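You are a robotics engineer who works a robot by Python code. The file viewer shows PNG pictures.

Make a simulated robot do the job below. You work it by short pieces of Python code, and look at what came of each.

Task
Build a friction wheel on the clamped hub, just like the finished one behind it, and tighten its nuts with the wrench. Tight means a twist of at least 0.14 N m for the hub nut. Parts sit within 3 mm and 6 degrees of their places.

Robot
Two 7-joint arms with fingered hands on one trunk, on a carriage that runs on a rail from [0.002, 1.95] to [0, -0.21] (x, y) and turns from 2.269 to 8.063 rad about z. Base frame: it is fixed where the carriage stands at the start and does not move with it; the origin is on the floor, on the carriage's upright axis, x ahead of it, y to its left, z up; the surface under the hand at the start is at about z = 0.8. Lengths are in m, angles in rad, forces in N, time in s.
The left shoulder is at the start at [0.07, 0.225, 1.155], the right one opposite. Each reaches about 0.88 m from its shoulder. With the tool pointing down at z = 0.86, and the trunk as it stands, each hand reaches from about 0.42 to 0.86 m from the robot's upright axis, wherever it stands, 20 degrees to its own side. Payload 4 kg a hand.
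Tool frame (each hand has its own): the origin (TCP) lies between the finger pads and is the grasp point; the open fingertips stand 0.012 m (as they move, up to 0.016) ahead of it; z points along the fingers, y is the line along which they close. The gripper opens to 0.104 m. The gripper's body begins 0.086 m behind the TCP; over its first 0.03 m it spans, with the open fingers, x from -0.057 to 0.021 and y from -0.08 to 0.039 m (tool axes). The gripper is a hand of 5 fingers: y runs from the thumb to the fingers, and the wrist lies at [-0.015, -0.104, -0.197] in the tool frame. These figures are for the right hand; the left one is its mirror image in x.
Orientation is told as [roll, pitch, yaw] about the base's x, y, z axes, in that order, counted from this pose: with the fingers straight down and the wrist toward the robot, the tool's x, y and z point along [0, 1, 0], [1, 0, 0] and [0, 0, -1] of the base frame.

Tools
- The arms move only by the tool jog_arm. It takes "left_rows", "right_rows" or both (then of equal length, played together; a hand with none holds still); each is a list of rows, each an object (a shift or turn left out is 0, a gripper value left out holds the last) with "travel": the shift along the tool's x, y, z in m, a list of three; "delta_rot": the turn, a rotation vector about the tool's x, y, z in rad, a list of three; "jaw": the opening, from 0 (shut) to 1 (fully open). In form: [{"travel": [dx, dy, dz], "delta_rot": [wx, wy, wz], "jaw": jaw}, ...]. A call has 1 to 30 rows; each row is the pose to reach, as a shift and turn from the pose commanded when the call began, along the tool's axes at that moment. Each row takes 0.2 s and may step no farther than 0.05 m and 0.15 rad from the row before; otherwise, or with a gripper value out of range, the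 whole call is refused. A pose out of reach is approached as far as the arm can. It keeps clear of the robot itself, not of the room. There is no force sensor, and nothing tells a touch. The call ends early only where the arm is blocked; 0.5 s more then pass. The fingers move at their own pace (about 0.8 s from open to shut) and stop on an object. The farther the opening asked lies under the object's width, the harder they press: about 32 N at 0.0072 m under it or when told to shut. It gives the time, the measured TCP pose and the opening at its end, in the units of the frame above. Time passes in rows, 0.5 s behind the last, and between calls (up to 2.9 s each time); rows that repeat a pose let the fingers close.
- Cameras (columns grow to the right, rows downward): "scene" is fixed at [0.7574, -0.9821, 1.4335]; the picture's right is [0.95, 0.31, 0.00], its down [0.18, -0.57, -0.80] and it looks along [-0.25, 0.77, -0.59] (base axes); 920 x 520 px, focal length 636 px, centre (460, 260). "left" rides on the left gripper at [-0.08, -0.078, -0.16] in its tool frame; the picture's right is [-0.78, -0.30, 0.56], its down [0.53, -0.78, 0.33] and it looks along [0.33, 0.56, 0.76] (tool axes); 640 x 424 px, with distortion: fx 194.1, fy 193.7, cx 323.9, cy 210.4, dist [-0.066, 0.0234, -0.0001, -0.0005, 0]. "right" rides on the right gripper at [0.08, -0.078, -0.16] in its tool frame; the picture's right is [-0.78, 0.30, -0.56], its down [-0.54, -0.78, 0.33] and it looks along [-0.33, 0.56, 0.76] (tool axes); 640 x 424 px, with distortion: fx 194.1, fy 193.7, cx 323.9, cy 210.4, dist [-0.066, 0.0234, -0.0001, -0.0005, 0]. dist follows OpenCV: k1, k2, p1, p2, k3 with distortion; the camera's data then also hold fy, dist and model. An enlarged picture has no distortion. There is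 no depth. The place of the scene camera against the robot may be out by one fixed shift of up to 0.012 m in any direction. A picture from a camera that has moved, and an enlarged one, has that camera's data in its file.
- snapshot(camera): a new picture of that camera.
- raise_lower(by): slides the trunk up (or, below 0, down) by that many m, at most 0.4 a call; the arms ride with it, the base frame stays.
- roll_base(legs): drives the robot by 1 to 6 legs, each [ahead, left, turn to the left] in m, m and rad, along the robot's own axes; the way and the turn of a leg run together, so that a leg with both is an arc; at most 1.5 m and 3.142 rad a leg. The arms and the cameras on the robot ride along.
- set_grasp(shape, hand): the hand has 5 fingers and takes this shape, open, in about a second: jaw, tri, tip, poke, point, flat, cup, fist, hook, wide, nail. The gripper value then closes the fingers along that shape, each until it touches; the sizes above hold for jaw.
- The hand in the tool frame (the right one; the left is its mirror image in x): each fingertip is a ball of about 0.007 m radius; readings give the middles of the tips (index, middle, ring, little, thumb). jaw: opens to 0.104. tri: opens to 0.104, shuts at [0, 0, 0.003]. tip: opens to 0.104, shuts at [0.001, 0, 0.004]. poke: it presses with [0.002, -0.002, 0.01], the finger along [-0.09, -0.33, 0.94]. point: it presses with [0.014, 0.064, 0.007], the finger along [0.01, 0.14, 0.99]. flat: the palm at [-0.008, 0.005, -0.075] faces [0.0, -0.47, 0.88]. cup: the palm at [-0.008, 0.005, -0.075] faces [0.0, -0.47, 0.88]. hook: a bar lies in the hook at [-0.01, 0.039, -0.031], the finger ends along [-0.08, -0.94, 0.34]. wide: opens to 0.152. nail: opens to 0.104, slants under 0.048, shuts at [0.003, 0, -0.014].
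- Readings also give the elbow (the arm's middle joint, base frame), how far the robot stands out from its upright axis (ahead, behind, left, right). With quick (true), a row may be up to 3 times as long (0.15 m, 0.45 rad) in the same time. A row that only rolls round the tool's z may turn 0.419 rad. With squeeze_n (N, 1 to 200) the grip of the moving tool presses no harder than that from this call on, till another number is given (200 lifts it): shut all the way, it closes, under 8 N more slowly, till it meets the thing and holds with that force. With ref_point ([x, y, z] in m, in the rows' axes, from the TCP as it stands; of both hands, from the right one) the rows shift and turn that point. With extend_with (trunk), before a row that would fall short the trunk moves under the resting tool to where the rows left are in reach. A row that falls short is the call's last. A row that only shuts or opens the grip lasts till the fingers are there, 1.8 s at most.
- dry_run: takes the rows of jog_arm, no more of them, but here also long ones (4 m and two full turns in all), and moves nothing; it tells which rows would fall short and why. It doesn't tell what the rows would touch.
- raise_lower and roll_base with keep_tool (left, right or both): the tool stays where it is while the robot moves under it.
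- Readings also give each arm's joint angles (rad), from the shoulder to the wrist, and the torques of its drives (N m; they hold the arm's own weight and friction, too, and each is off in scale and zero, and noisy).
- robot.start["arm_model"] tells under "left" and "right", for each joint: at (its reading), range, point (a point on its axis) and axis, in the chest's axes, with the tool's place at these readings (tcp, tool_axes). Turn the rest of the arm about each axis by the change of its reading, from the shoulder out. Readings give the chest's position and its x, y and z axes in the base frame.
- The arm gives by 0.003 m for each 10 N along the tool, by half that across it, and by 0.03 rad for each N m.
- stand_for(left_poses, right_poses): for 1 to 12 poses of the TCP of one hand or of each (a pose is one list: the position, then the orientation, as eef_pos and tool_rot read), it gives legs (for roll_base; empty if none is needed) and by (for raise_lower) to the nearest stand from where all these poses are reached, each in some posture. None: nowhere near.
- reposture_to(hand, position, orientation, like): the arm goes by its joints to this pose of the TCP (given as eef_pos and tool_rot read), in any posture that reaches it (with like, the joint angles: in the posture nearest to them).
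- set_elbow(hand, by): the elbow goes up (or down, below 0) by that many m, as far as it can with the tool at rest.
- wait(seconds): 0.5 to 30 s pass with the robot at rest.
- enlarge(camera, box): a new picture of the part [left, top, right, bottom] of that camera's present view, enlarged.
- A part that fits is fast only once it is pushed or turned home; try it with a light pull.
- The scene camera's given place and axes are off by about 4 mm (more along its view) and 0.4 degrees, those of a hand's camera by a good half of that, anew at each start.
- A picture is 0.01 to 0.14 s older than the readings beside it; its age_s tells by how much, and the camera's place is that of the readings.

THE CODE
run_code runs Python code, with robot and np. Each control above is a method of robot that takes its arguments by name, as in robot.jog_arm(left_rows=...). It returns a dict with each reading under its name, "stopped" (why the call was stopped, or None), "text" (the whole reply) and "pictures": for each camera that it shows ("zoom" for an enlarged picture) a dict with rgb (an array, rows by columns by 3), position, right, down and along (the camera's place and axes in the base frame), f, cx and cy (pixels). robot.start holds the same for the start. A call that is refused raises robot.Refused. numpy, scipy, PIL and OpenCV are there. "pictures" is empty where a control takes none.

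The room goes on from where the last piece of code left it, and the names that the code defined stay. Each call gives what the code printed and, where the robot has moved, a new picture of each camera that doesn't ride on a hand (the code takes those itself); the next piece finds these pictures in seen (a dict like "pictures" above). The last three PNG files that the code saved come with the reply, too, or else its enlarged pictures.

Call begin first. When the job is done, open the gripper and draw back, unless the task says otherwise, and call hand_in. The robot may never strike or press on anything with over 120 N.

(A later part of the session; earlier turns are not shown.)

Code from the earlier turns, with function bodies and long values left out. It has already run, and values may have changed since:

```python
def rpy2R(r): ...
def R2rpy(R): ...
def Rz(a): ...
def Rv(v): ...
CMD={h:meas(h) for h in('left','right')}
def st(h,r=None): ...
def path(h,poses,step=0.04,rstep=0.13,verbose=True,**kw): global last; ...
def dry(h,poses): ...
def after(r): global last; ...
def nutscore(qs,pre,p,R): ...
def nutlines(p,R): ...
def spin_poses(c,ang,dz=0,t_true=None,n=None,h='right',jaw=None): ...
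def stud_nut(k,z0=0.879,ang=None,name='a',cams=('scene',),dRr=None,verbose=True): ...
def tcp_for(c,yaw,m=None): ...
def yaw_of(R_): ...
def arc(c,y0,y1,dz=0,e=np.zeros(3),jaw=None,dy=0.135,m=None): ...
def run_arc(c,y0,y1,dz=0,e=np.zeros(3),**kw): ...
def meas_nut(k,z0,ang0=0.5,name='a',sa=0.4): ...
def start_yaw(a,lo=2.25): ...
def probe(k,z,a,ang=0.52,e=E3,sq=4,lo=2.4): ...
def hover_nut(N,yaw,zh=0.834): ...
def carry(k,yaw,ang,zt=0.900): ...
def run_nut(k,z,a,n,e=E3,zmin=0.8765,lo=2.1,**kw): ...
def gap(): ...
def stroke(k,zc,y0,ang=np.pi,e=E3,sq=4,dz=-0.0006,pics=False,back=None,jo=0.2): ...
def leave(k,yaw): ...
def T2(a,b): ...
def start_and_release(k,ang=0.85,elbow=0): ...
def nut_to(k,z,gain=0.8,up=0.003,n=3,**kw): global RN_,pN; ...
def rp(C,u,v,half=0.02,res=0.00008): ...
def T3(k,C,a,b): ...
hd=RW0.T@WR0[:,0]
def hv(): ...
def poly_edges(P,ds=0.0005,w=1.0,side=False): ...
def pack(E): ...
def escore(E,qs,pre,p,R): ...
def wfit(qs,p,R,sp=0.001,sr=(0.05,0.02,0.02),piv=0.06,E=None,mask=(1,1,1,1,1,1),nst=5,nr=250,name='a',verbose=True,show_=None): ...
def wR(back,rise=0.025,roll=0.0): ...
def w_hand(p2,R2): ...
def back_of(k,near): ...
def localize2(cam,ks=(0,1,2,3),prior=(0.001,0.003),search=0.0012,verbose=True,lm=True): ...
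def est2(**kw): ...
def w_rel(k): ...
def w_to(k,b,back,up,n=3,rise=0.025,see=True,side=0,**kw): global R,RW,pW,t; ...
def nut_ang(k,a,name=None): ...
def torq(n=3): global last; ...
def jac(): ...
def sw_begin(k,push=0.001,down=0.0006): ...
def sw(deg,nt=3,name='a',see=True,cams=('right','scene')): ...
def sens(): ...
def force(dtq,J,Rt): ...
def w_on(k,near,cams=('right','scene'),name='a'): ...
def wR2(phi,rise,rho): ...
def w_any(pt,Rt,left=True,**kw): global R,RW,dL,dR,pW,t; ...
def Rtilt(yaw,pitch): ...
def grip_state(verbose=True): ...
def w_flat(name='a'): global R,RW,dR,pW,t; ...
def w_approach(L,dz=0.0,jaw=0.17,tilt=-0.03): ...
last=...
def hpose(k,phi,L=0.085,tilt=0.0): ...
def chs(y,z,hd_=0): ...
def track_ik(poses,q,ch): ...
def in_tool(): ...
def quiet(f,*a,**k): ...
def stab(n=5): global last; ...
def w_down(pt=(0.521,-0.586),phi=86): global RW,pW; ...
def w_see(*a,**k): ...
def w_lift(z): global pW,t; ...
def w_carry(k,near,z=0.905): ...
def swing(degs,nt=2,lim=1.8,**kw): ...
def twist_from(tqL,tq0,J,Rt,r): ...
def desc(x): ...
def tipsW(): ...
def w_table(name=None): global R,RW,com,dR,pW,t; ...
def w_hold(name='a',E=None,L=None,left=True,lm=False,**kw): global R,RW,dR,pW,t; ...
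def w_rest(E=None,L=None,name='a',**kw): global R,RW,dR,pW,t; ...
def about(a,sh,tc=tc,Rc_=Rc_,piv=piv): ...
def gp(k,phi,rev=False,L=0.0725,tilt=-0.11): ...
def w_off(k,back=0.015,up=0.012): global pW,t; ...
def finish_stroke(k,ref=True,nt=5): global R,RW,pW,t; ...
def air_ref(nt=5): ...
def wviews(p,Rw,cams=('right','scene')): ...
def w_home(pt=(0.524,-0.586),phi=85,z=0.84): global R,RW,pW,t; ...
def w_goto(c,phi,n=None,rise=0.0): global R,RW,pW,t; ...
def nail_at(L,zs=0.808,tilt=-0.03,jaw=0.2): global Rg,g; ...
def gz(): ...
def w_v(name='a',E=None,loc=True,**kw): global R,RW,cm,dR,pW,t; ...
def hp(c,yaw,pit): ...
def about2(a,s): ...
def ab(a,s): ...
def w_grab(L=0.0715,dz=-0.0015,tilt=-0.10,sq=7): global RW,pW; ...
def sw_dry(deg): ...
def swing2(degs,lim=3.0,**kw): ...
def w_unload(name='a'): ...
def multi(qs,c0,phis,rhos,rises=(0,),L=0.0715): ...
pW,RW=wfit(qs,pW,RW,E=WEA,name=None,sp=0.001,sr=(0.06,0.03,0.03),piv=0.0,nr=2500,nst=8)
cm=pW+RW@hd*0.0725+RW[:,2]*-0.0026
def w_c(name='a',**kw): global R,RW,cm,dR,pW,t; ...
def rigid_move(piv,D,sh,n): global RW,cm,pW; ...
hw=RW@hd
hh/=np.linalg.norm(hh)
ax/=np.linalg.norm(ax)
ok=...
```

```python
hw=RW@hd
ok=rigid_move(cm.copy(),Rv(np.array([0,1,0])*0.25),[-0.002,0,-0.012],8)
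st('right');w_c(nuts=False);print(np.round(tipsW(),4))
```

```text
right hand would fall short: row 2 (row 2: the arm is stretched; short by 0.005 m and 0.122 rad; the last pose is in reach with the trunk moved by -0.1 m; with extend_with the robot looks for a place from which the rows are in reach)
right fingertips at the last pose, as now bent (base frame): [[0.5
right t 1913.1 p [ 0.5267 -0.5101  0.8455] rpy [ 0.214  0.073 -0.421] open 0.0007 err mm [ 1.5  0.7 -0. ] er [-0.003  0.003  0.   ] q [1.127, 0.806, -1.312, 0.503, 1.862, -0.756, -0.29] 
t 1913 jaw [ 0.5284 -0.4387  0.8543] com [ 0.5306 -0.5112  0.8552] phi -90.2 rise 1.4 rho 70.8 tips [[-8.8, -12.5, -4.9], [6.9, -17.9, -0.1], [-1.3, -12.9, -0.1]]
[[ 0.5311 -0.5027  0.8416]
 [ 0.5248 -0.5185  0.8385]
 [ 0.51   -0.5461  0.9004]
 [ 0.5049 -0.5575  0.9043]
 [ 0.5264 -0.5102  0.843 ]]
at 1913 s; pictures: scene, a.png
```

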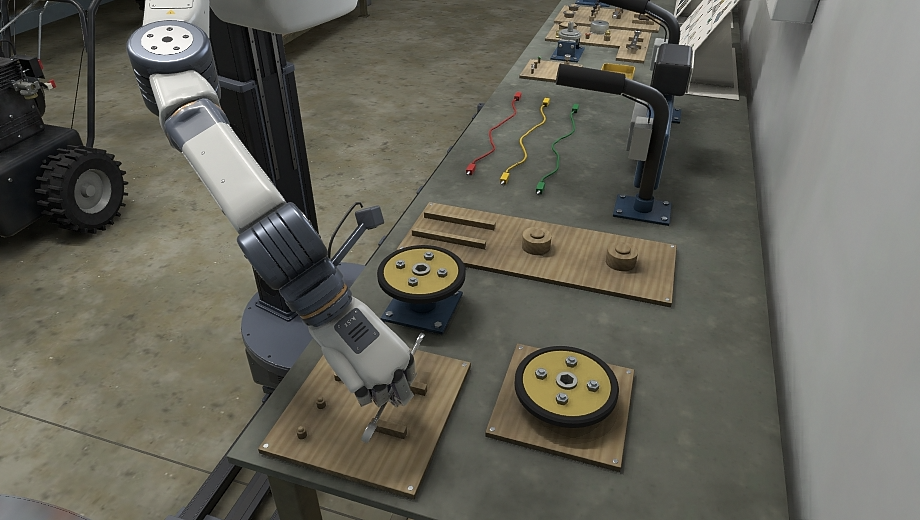

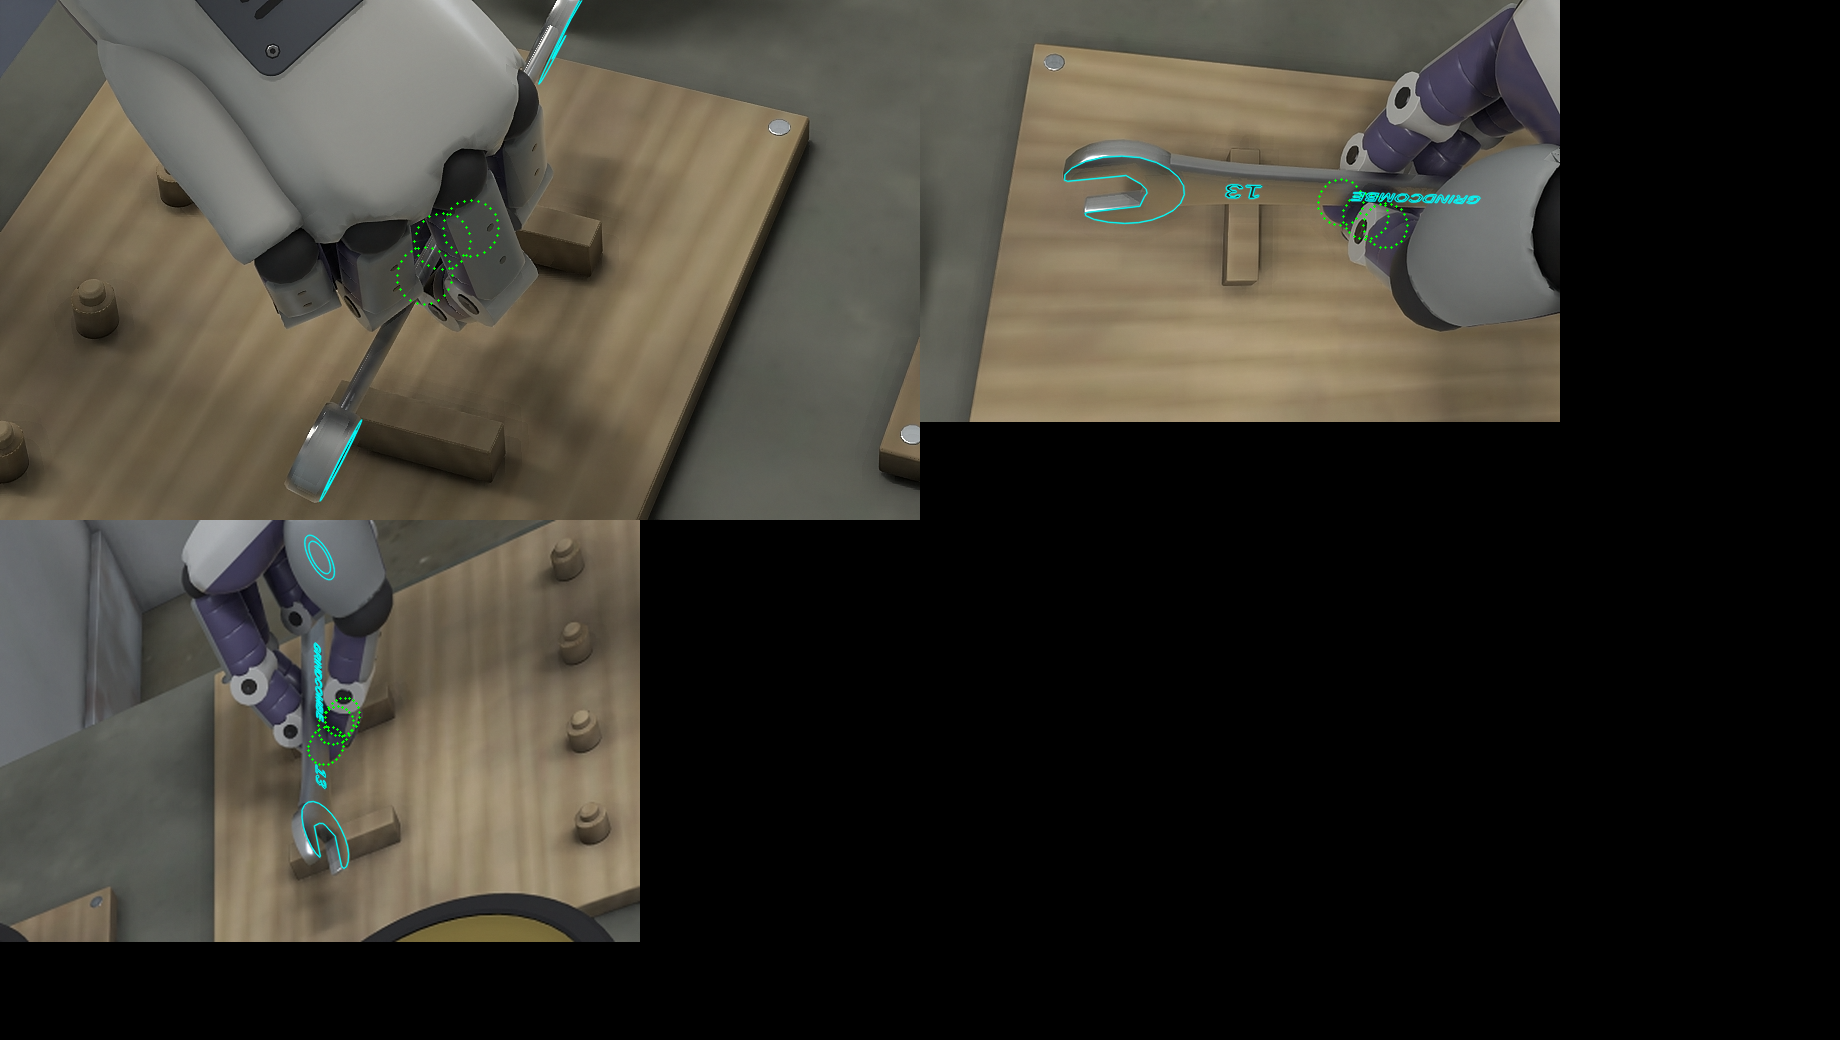

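```python
r=robot.raise_lower(by=-0.06,keep_tool='both');after(r);print(r['text'][:300]);st('right');st('left')
dL=quiet(localize2,'left',prior=(0.003,0.006),search=0.003)
w_c(nuts=False)
```

```text
time: 1914.7
left_eef_pos: [0.4719, 0.1059, 1.2467]
left_tool_rot: [-0.003, -0.001, -1.103]
left_opening: 0.0076
left_shape: tri
left_fingertips: [[-0.0083, 0.0111, 0.0042], [0.0089, 0.0099, 0.0042], [0.0249, -0.0067, -0.0551], [0.0361, -0.0077, -0.062], [0.0001, -0.0113, 0.0023]]
left_joint angles:
right t 1914.7 p [ 0.5263 -0.509   0.8455] rpy [ 0.214  0.073 -0.421] open 0.0007 err mm [0. 0. 0.] er [0. 0. 0.] q [1.257, 0.922, -1.449, 0.696, 1.836, -0.791, -0.127] 
left t 1914.7 p [0.4719 0.1059 1.2467] rpy [-0.003 -0.001 -1.103] open 0.0076 err mm [0. 0. 0.] er [0. 0. 0.] q [2.155, 0.656, -1.491, 1.784, 1.904, -1.272, 0.382] 
t 1915 jaw [ 0.5293 -0.4389  0.8555] com [ 0.5313 -0.5114  0.8564] phi -90.4 rise 1.4 rho 70.7 tips [[-8.9, -12.3, -4.6], [6.8, -17.7, 0.0], [-1.4, -12.7, 0.1]]
at 1915 s; pictures: scene, a.png
```

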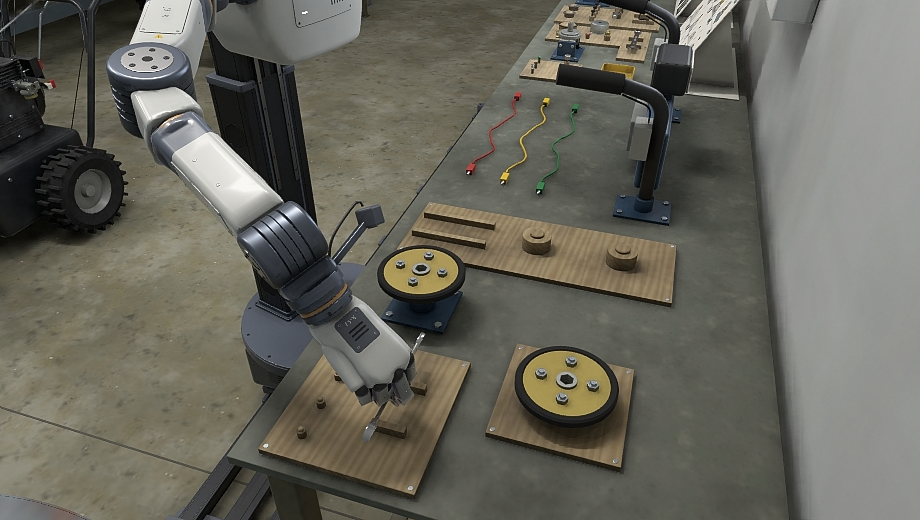

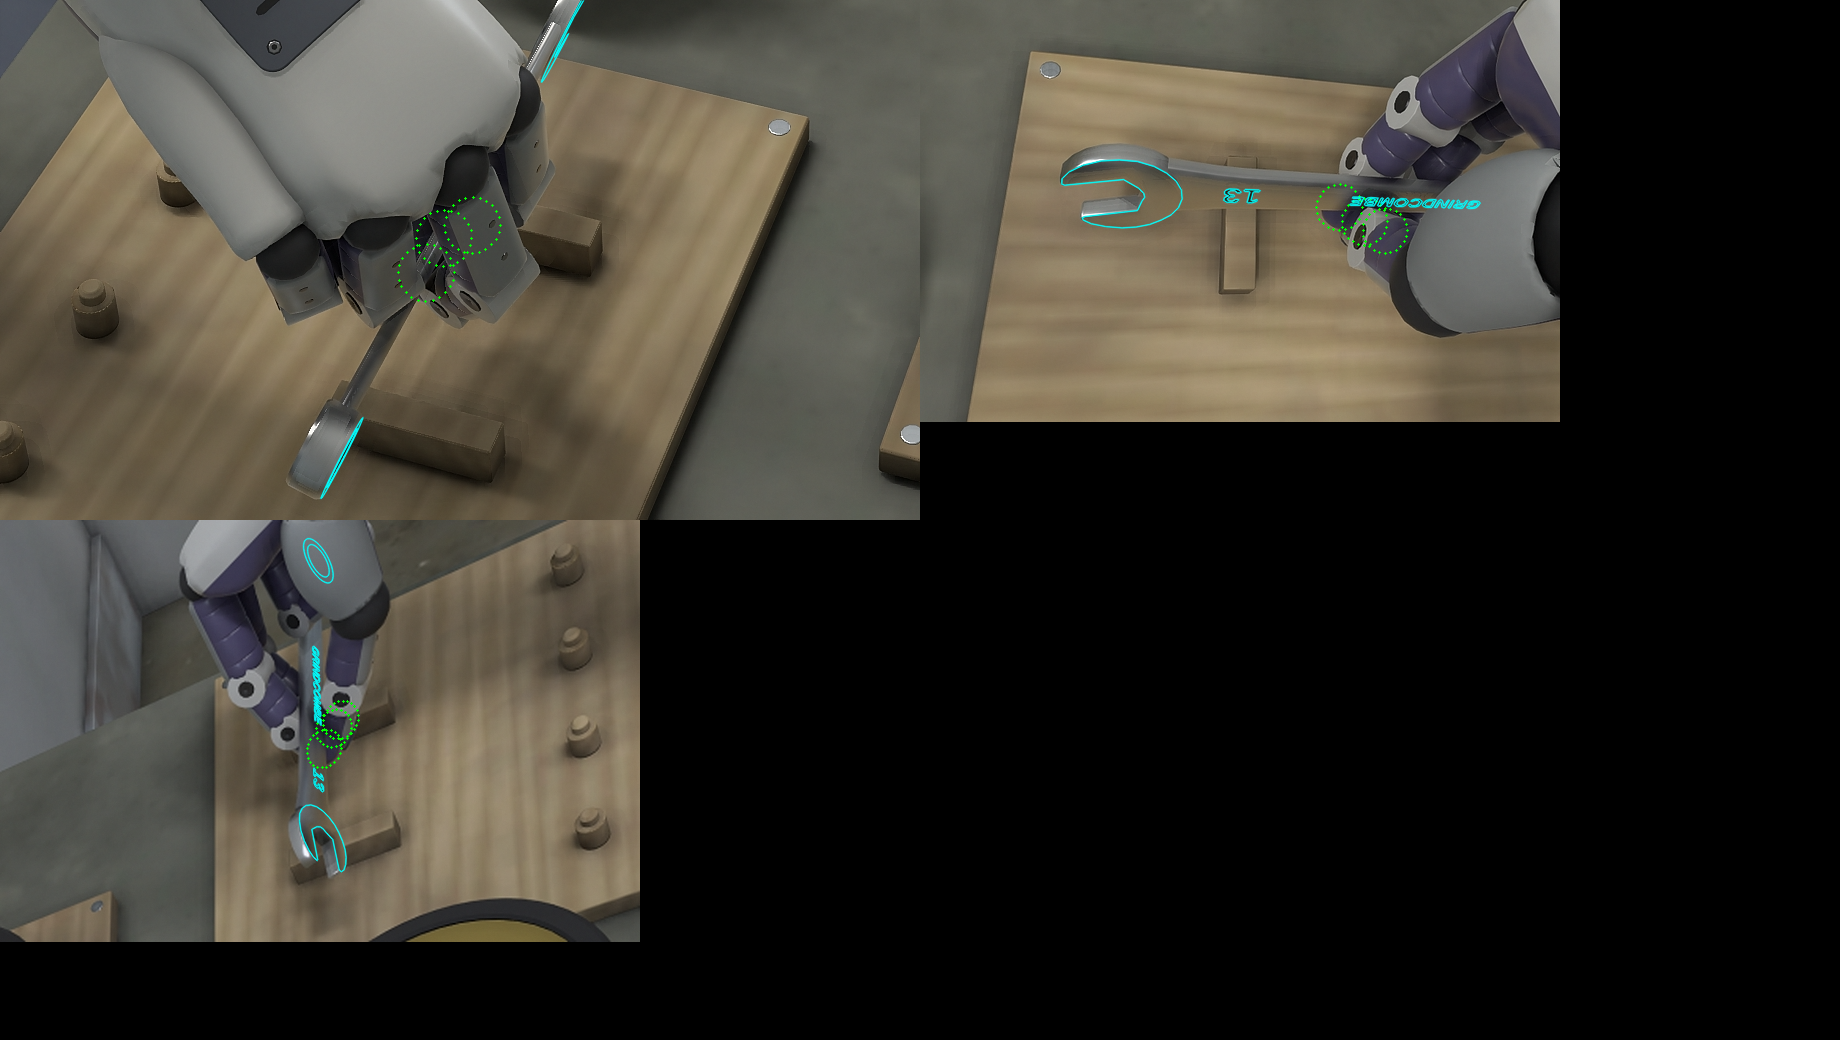

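```python
ok=rigid_move(cm.copy(),Rv(np.array([0,1,0])*0.2),[-0.002,0,-0.018],10)
st('right');w_c(nuts=False);print(np.round(tipsW(),4))
```

```text
right t 1916.9 p [ 0.5211 -0.5093  0.828 ] rpy [ 0.131  0.253 -0.431] open 0.0007 err mm [-0.8 -0.3 -0.6] er [ 0.    -0.002  0.004] q [1.304, 0.695, -1.475, 0.311, 1.803, -0.997, -0.243] 
t 1917 jaw [ 0.5263 -0.4386  0.8376] com [ 0.5287 -0.5111  0.8375] phi -89.9 rise 1.0 rho 59.0 tips [[-8.7, -12.5, -4.8], [7.0, -17.9, -0.2], [-1.3, -12.9, -0.1]]
[[ 0.5263 -0.5026  0.8241]
 [ 0.5196 -0.5183  0.8222]
 [ 0.5173 -0.5461  0.8858]
 [ 0.5131 -0.5575  0.8906]
 [ 0.5221 -0.51    0.8263]]
at 1917 s; pictures: scene, a.png
```

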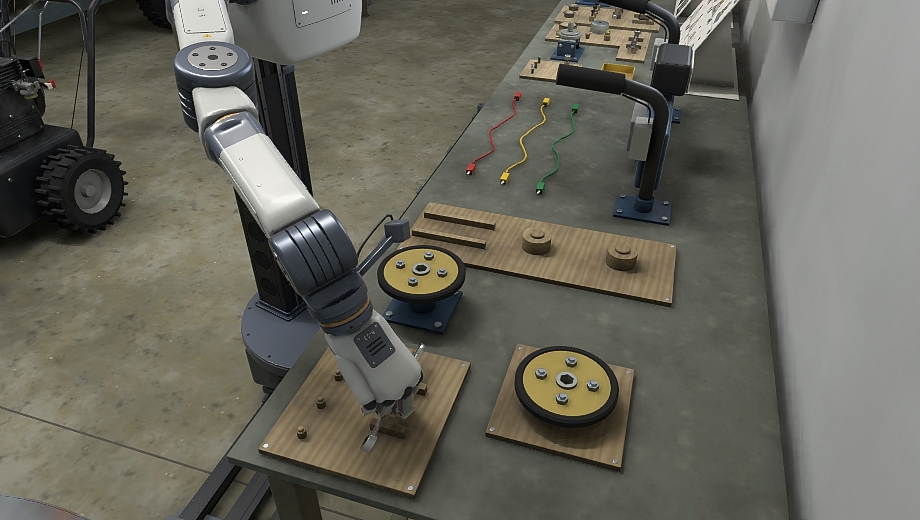

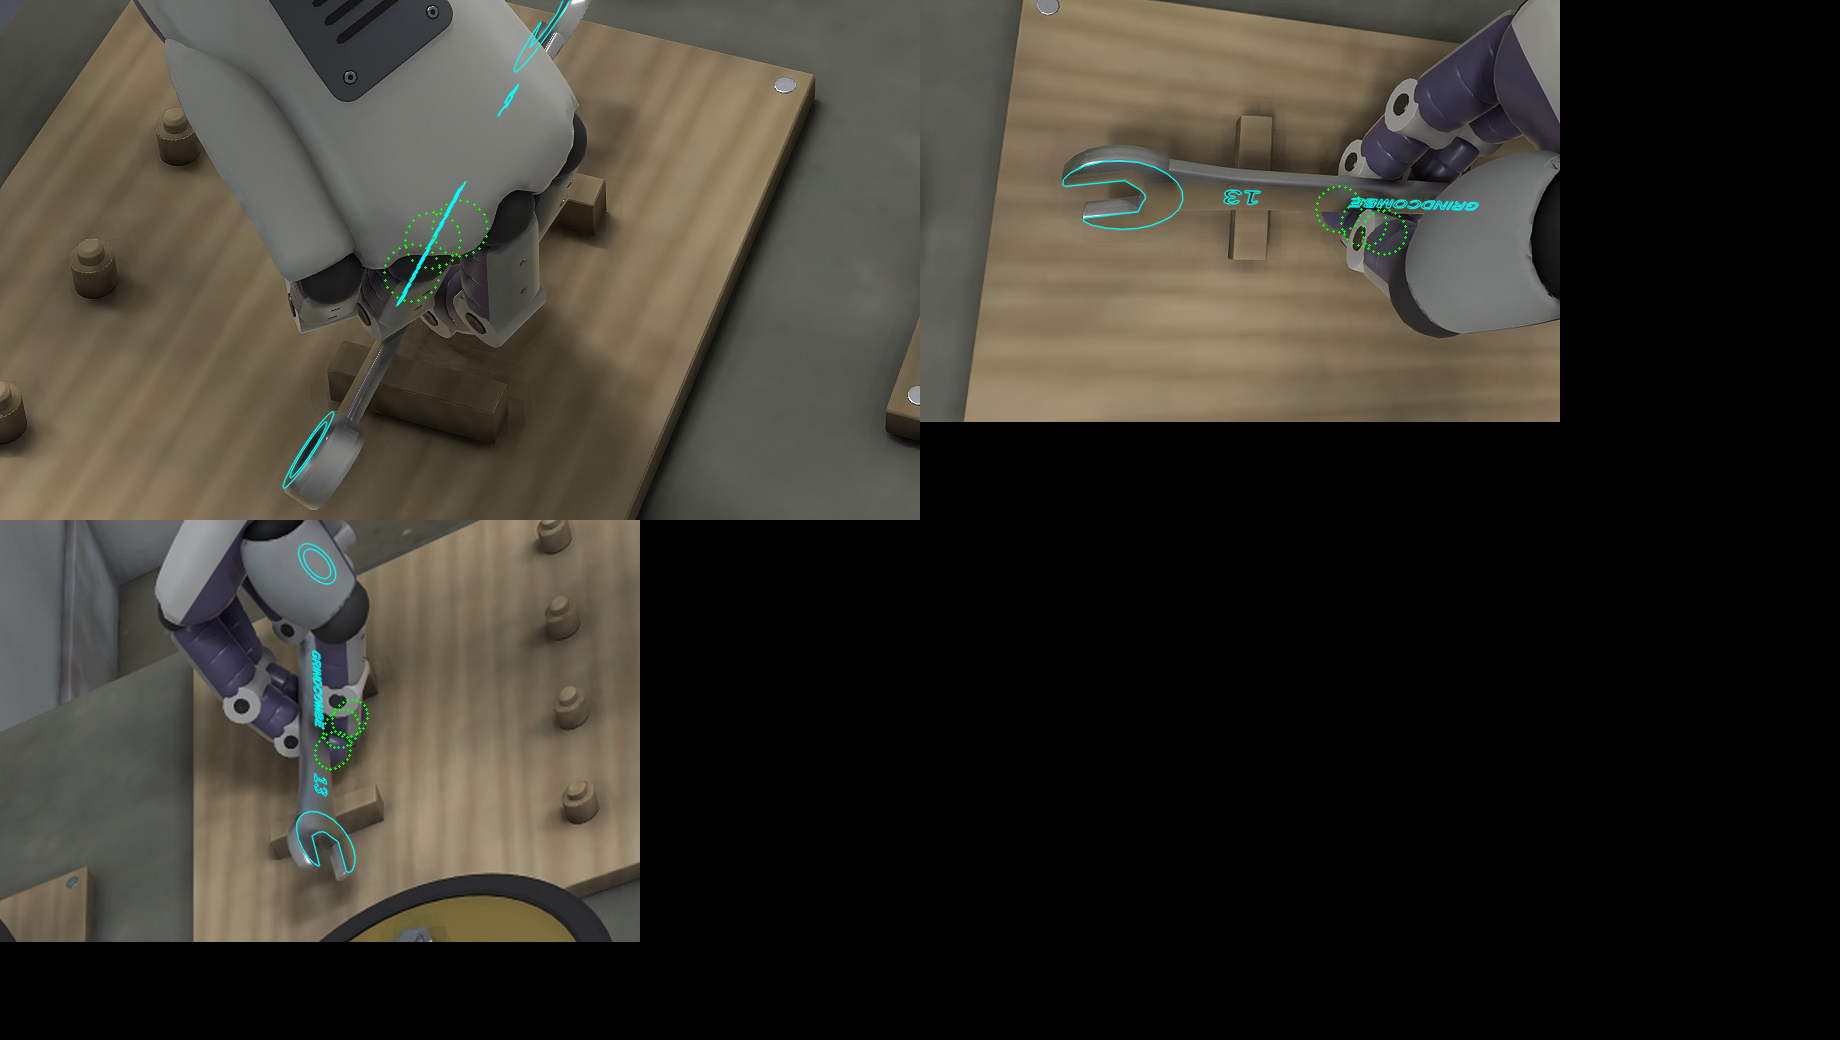

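```python
ok=rigid_move(cm.copy(),np.eye(3),[0.002,0,-0.0052],4)
tc,Rc_=CMD['right']
path('right',[(tc,Rc_,0.05,1),(tc,Rc_,None,1)]);pW=pW-[0,0,0.002];cm=cm-[0,0,0.002]
w_c(nuts=False);print(np.round(tipsW(),4),last['right_opening'])
```

```text
right t 1919.0 p [ 0.5239 -0.5102  0.8225] rpy [ 0.129  0.253 -0.431] open 0.0031 err mm [-0.  -1.2 -0.9] er [-0.002 -0.001  0.004] q [1.306, 0.651, -1.485, 0.222, 1.838, -1.004, -0.297] 
t 1919 jaw [ 0.5285 -0.4394  0.8269] com [ 0.5312 -0.5118  0.8311] phi -89.5 rise 4.6 rho 52.6 tips [[-8.5, -10.8, -7.1], [6.6, -16.7, -2.0], [-2.5, -12.1, 1.5]]
[[ 0.5302 -0.5044  0.8175]
 [ 0.5228 -0.5196  0.8171]
 [ 0.519  -0.5465  0.8811]
 [ 0.5148 -0.5579  0.8859]
 [ 0.5227 -0.5101  0.8221]] 0.0031
at 1919 s; pictures: scene, a.png
```

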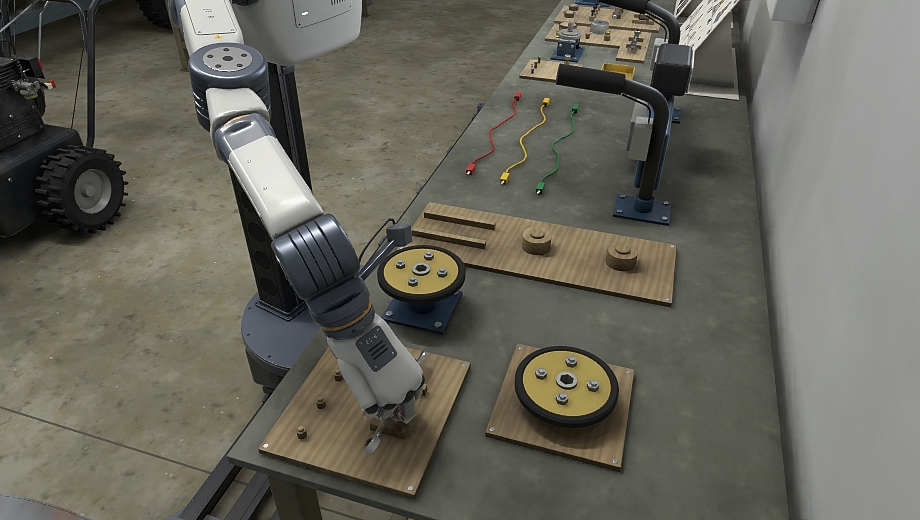

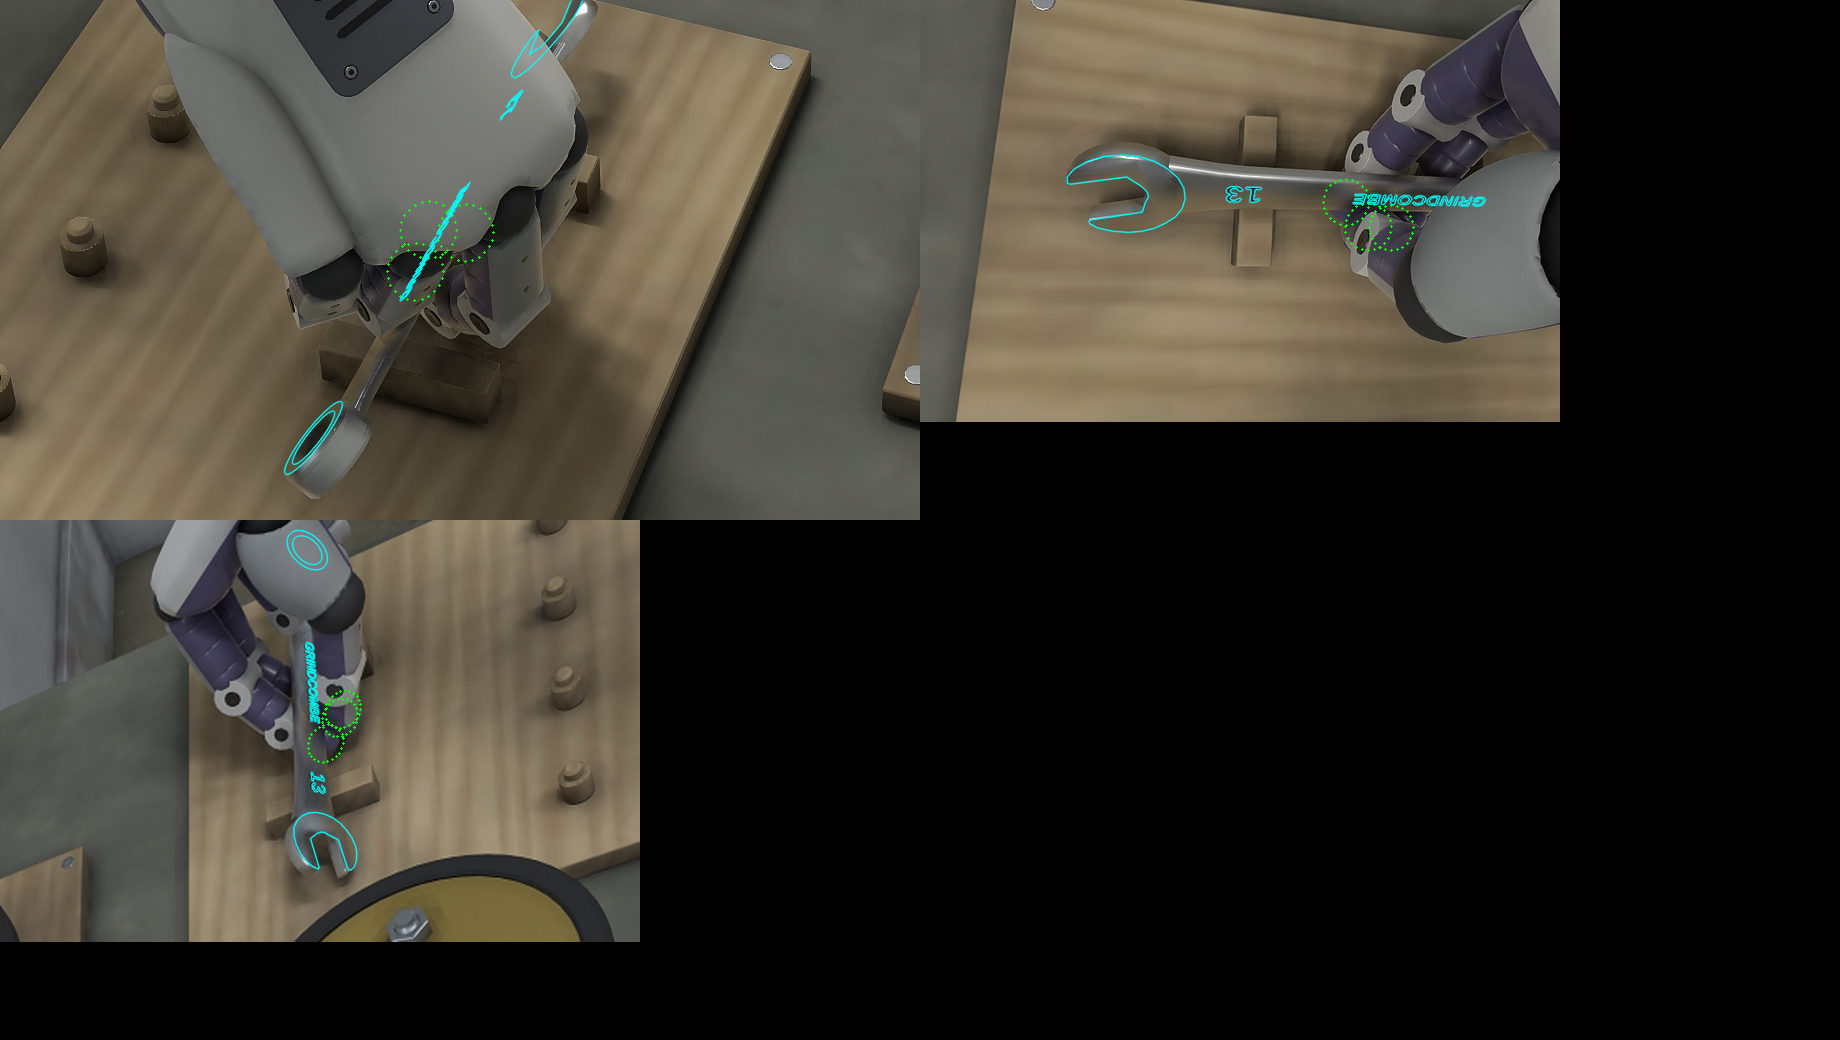

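```python
tc,Rc_=CMD['right'];print(tc,R2rpy(Rc_))
P=[]
for j,pi,ro,dx,dz in [(0.09,0.24,0.11,0.001,0.0),(0.13,0.2,0.09,0.003,-0.0005),(0.17,0.15,0.06,0.005,-0.001)]:
    P.append((tc+[dx,0,dz],rpy2R([ro,pi,-0.38]),j,2))
path('right',P)
pW,RW=pW+[0.002,0,-0.003],wR2(np.radians(-89.5),0.01,np.radians(20))
w_c(nuts=False,sr=(0.3,0.1,0.08));print(np.round(tipsW(),4),last['right_opening'])
```

```text
[ 0.5239 -0.509   0.8234] [ 0.13    0.2551 -0.4348]
right t 1920.7 p [ 0.5284 -0.5094  0.8223] rpy [ 0.064  0.145 -0.375] open 0.0172 err mm [-0.5 -0.4 -0.1] er [ 0.002 -0.006  0.004] q [1.288, 0.82, -1.529, 0.59, 1.744, -0.833, -0.157] 
t 1921 jaw [ 0.5328 -0.4391  0.8258] com [ 0.5288 -0.5115  0.823 ] phi -93.3 rise -0.2 rho 4.2 tips [[-5.5, 16.5, -8.1], [11.2, 10.4, -8.5], [-6.9, -16.0, -0.7]]
[[ 0.5461 -0.507   0.8161]
 [ 0.5392 -0.5233  0.8152]
 [ 0.5189 -0.5364  0.8748]
 [ 0.514  -0.5485  0.8815]
 [ 0.5134 -0.5037  0.8211]] 0.0172
at 1921 s; pictures: scene, a.png
```

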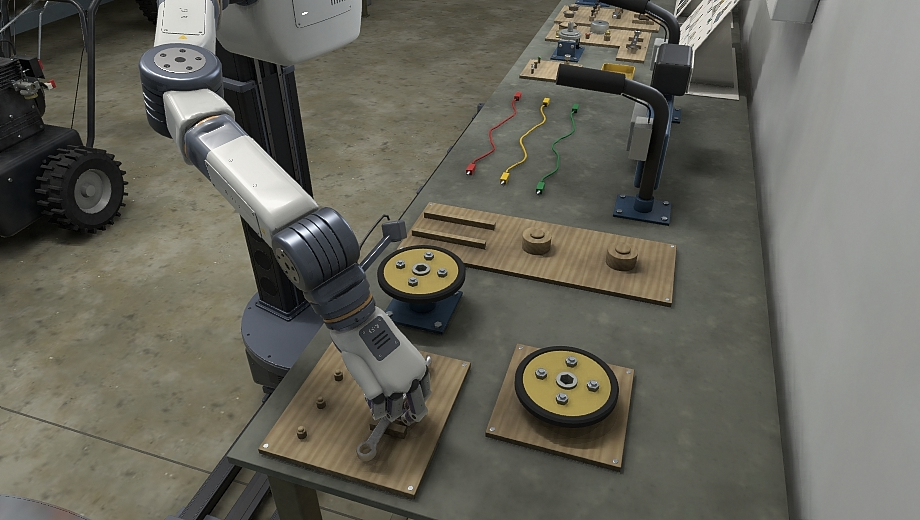

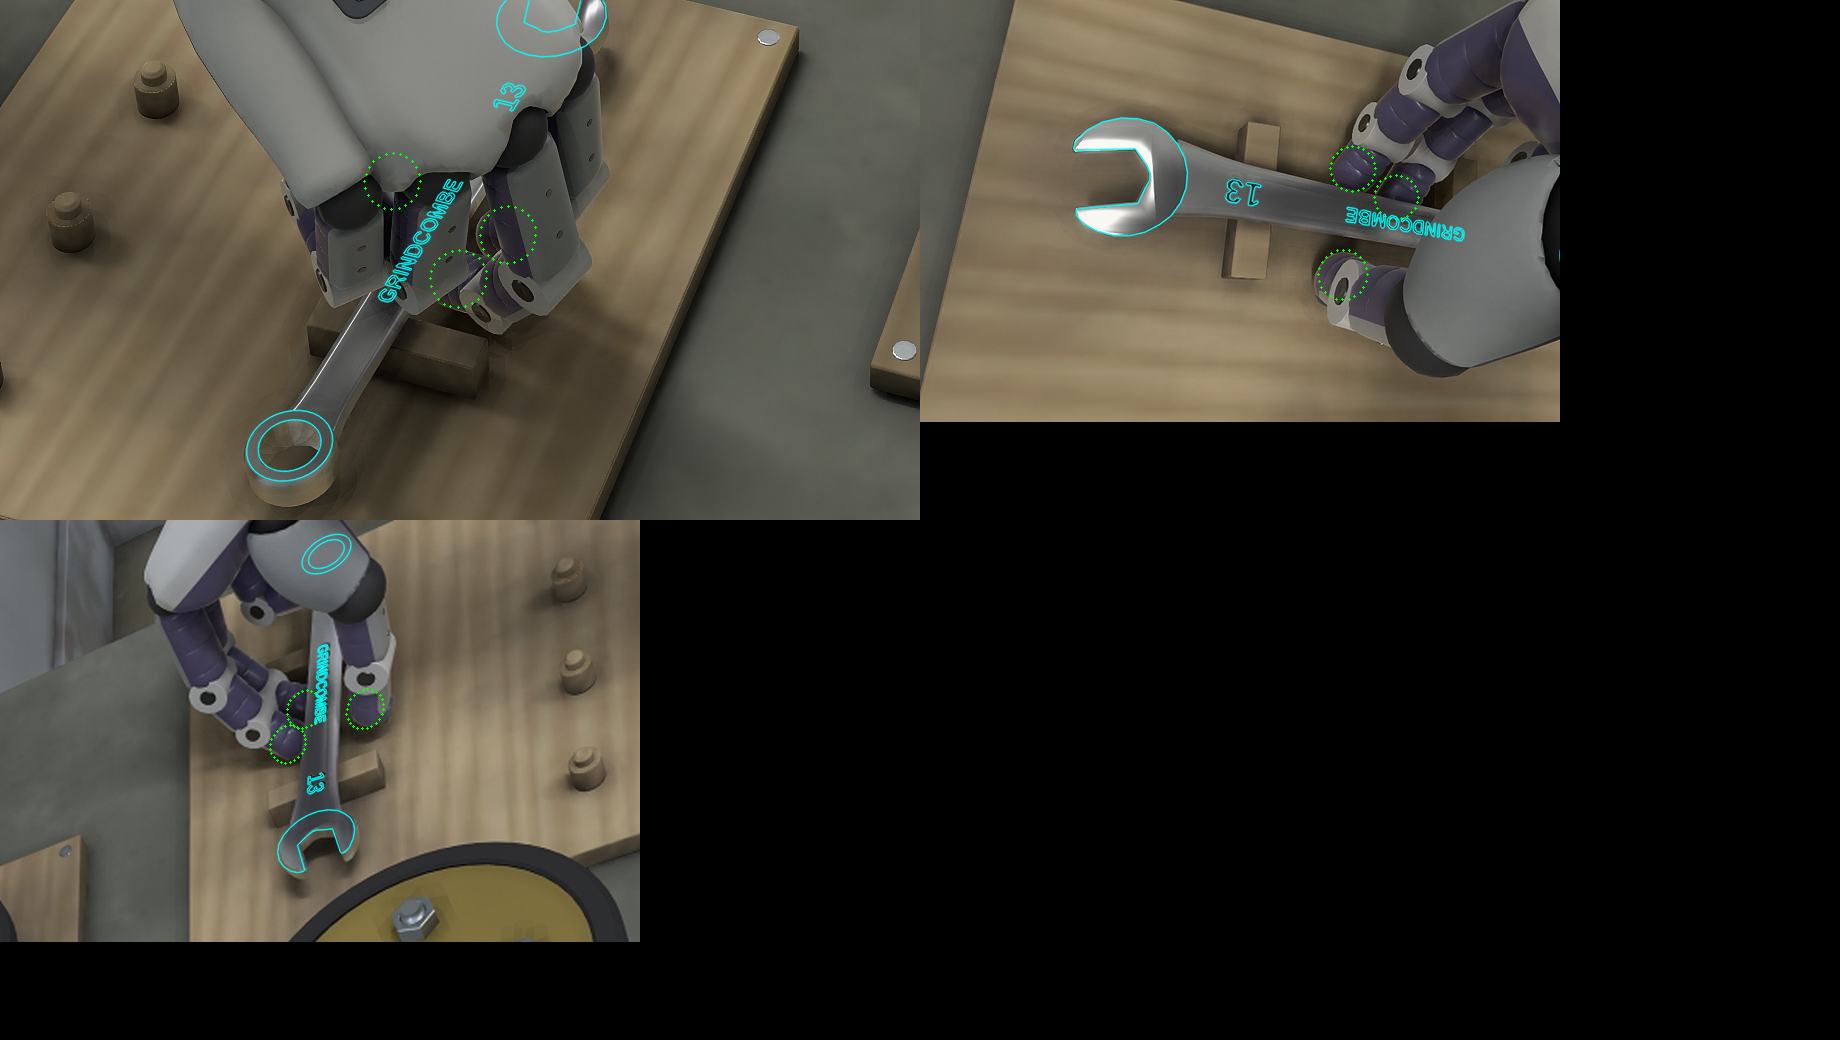

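```python
tc,Rc_=CMD['right']
path('right',[(tc+[0.001,0,0.002],rpy2R([0.03,0.05,-0.25]),0.22,2),(np.r_[cm[0]+0.001,cm[1]+0.001,0.8265],Rtilt(np.radians(-3.3),-0.10),0.22,3)])
RW=wR2(np.radians(-93.3),0,0);pW[2]=0.8249
print(np.round(w_flat()*1000,1));gz();print(pW)
def P_nut(k,ph,dz=0):
    p,Rg=gp(k,np.radians(ph));return (p+[0,0,dz],Rg,None,1)
P=[(CMD['right'][0]+[0,0,0.08],CMD['right'][1],None,1),P_nut(0,281,0.03)]+[P_nut(0,ph) for ph in range(281,140,-20)]
print(dry('right',P)[:500])
print(last['text'])
```

```text
right t 1922.1 p [ 0.5313 -0.5115  0.8265] rpy [-0.002 -0.103 -0.057] open 0.0221 err mm [ 1.5 -1.   0. ] er [-0.002 -0.003  0.   ] q [1.136, 0.953, -1.321, 0.763, 1.922, -0.658, -0.661] 
right loc ns0:0.0 ns1:0.2 fs0:0.1 fs3:0.2 d [-0.4  1.2  0.4 -0.9  2.9  2.2]
  true-cmd mm [-0.1 -1.6 -0.3] rot [-0.003 -0.004 -0.002]  true-read [-1.6 -0.6 -0.3]
wrench [ 0.5331 -0.4393  0.825 ] jaw back -78.7 handle rise 0.2 roll 1.1 score 3.71
   tips in wrench frame (L, side, above mid) mm [[64.0, 19.6, -0.5], [82.1, 20.0, -0.6], [72.7, -17.6, -2.4]]
[[ 64.   19.6  -0.5]
 [ 82.1  20.   -0.6]
 [ 72.7 -17.6  -2.4]]
   t 1922 grip z -0.7 yaw 0.2 pitch -0.0 roll -4.9 tips [[64.0, 19.6, -0.5], [82.1, 20.0, -0.6], [72.7, -17.6, -2.4]]
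[ 0.5331 -0.4393  0.825 ]
every row is in reach
right fingertips at the last pose, as now bent (base frame): [[0.394, -0.288, 0.875], [0.38, -0.277, 0.875], [0.388, -0.241, 0.931], [0.379, -0.233, 0.938], [0.411, -0.253, 0.872]]
time: 1922.1
left_eef_pos: [0.4728, 0.1059, 1.2453]
left_tool_rot: [-0.002, 0.002, -1.101]
left_opening: 0.0076
left_shape: tri
left_fingertips: [[-0.0083, 0.0111, 0.0042], [0.0089, 0.0099, 0.0042], [0.0249, -0.0067, -0.0551], [0.0361, -0.0077, -0.062], [0.0001, -0.0113, 0.0023]]
left_joint angles: [2.157, 0.656, -1.491, 1.782, 1.904, -1.274, 0.382]
left_joint torques: [13.4, -1.71, 7.54, -2.68, -0.18, 0.62, 0.24]
left_elbow: [0.3961, 0.5032, 1.3354]
right_eef_pos: [0.5313, -0.5115, 0.8265]
right_tool_rot: [-0.002, -0.103, -0.057]
right_opening: 0.0221
right_shape: tri
right_fingertips: [[0.009, 0.0187, 0.0041], [-0.0091, 0.0191, 0.0042], [-0.0246, -0.0069, -0.0546], [-0.0372, -0.008, -0.062], [0.0002, -0.0185, 0.0028]]
right_joint angles: [1.136, 0.953, -1.321, 0.763, 1.922, -0.658, -0.661]
right_joint torques: [14.7, 5.77, 6.68, -0.26, 0.55, 0.54, 0.04]
right_elbow: [0.1362, -0.3657, 1.0954]
right joints allow a turn about the tool's z of: [0.175, -0.349]
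trunk travel left (down, up): [-0.674, 0.266]
robot x, y, heading: [-0.0008, 0.1758, -0.254]
stands out: [0.739, 0.61, 1.964, 0.629]
chest position: [0.0007, 0.1764, 1.1791]
chest axes: [[0.9694, -0.2456, 0.0002], [0.2456, 0.9694, 0.0002], [-0.0002, -0.0001, 1.0]]
at 1922 s; pictures: scene, a.png
```

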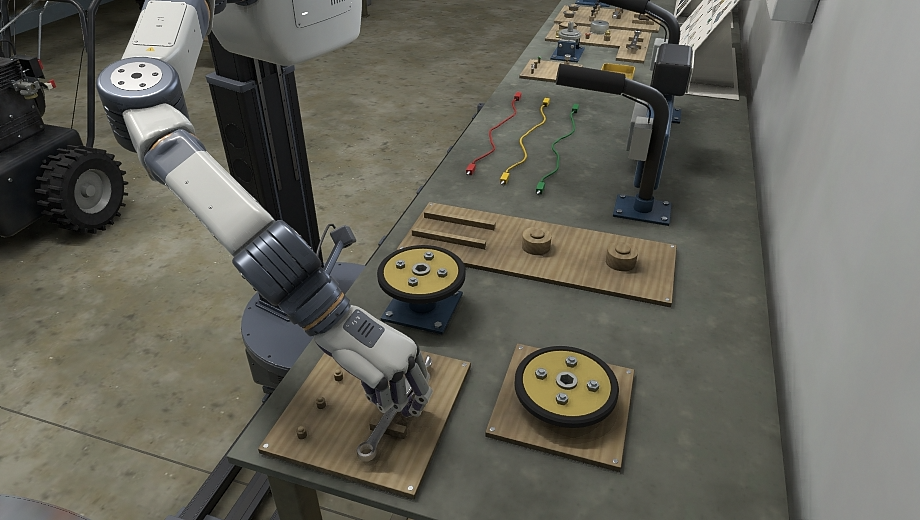

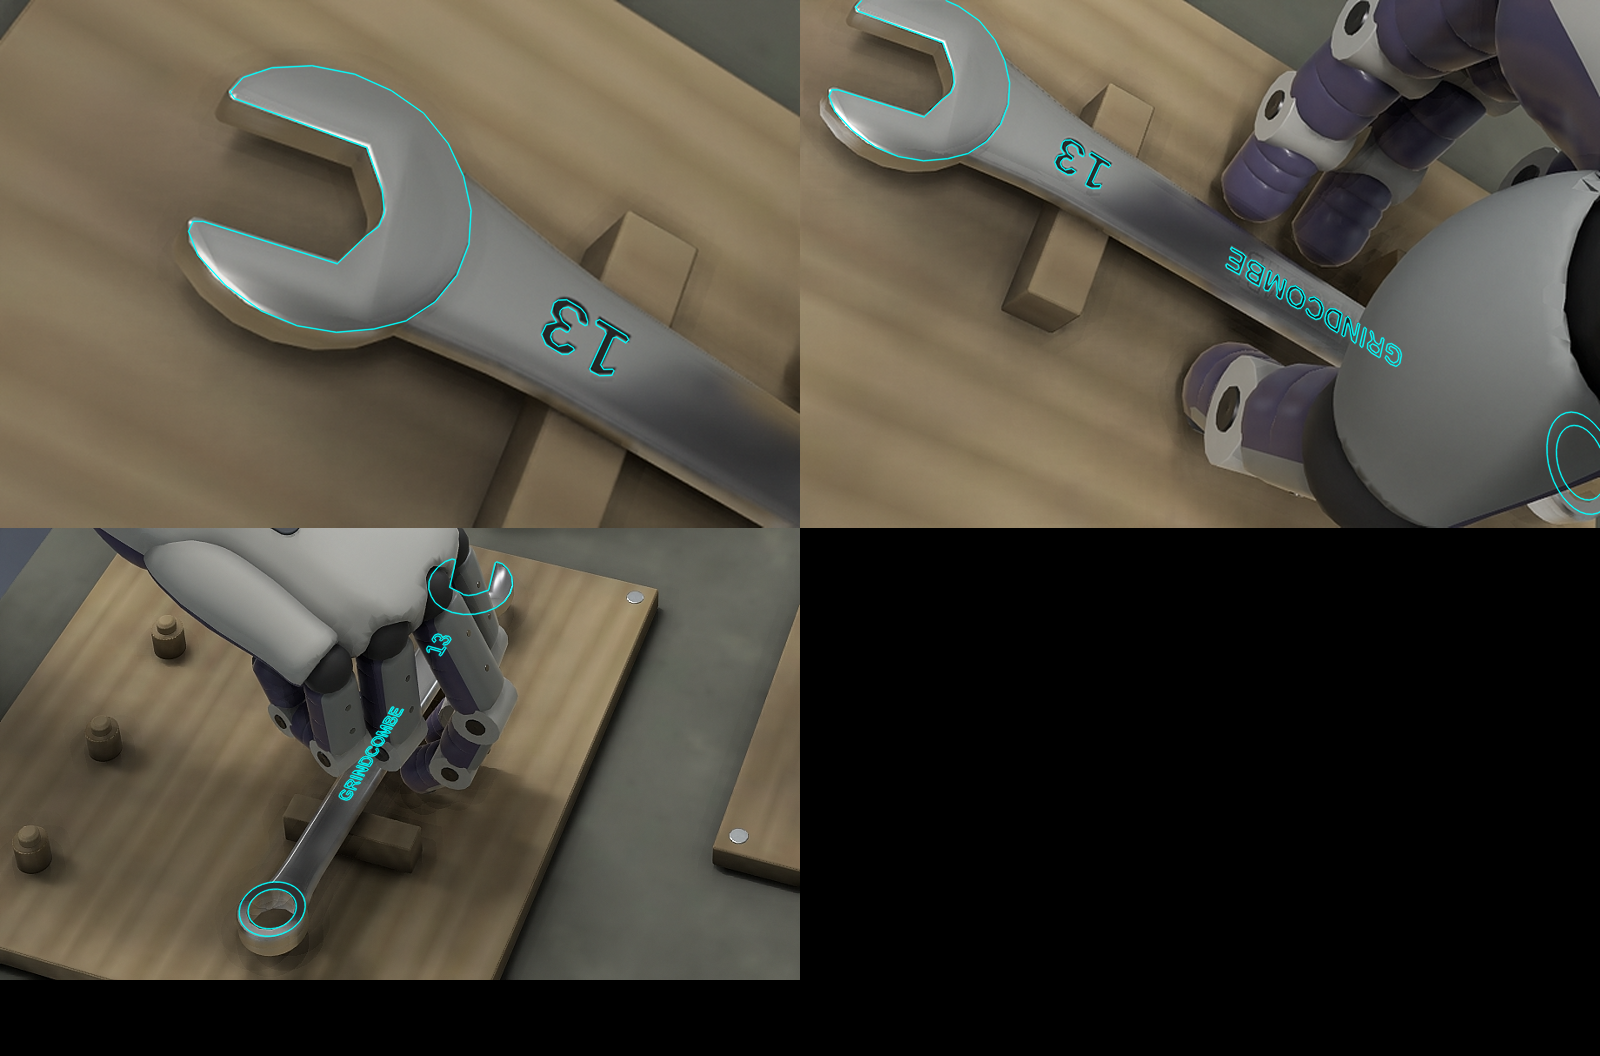

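```python
w_grab(L=0.0715,dz=-0.002,tilt=-0.10,sq=7)
```

```text
t 1923 grip z -0.5 yaw -0.4 pitch 0.2 roll -4.9 tips [[61.4, 19.8, -0.3], [79.5, 20.3, -0.4], [70.4, -17.3, -2.2]]
   t 1926 grip z -1.2 yaw 0.0 pitch 0.2 roll -4.8 tips [[61.8, 14.7, -1.0], [78.5, 13.5, -1.7], [70.6, -10.9, -2.6]]
opening 0.0098
at 1926 s; pictures: scene, a.png
```

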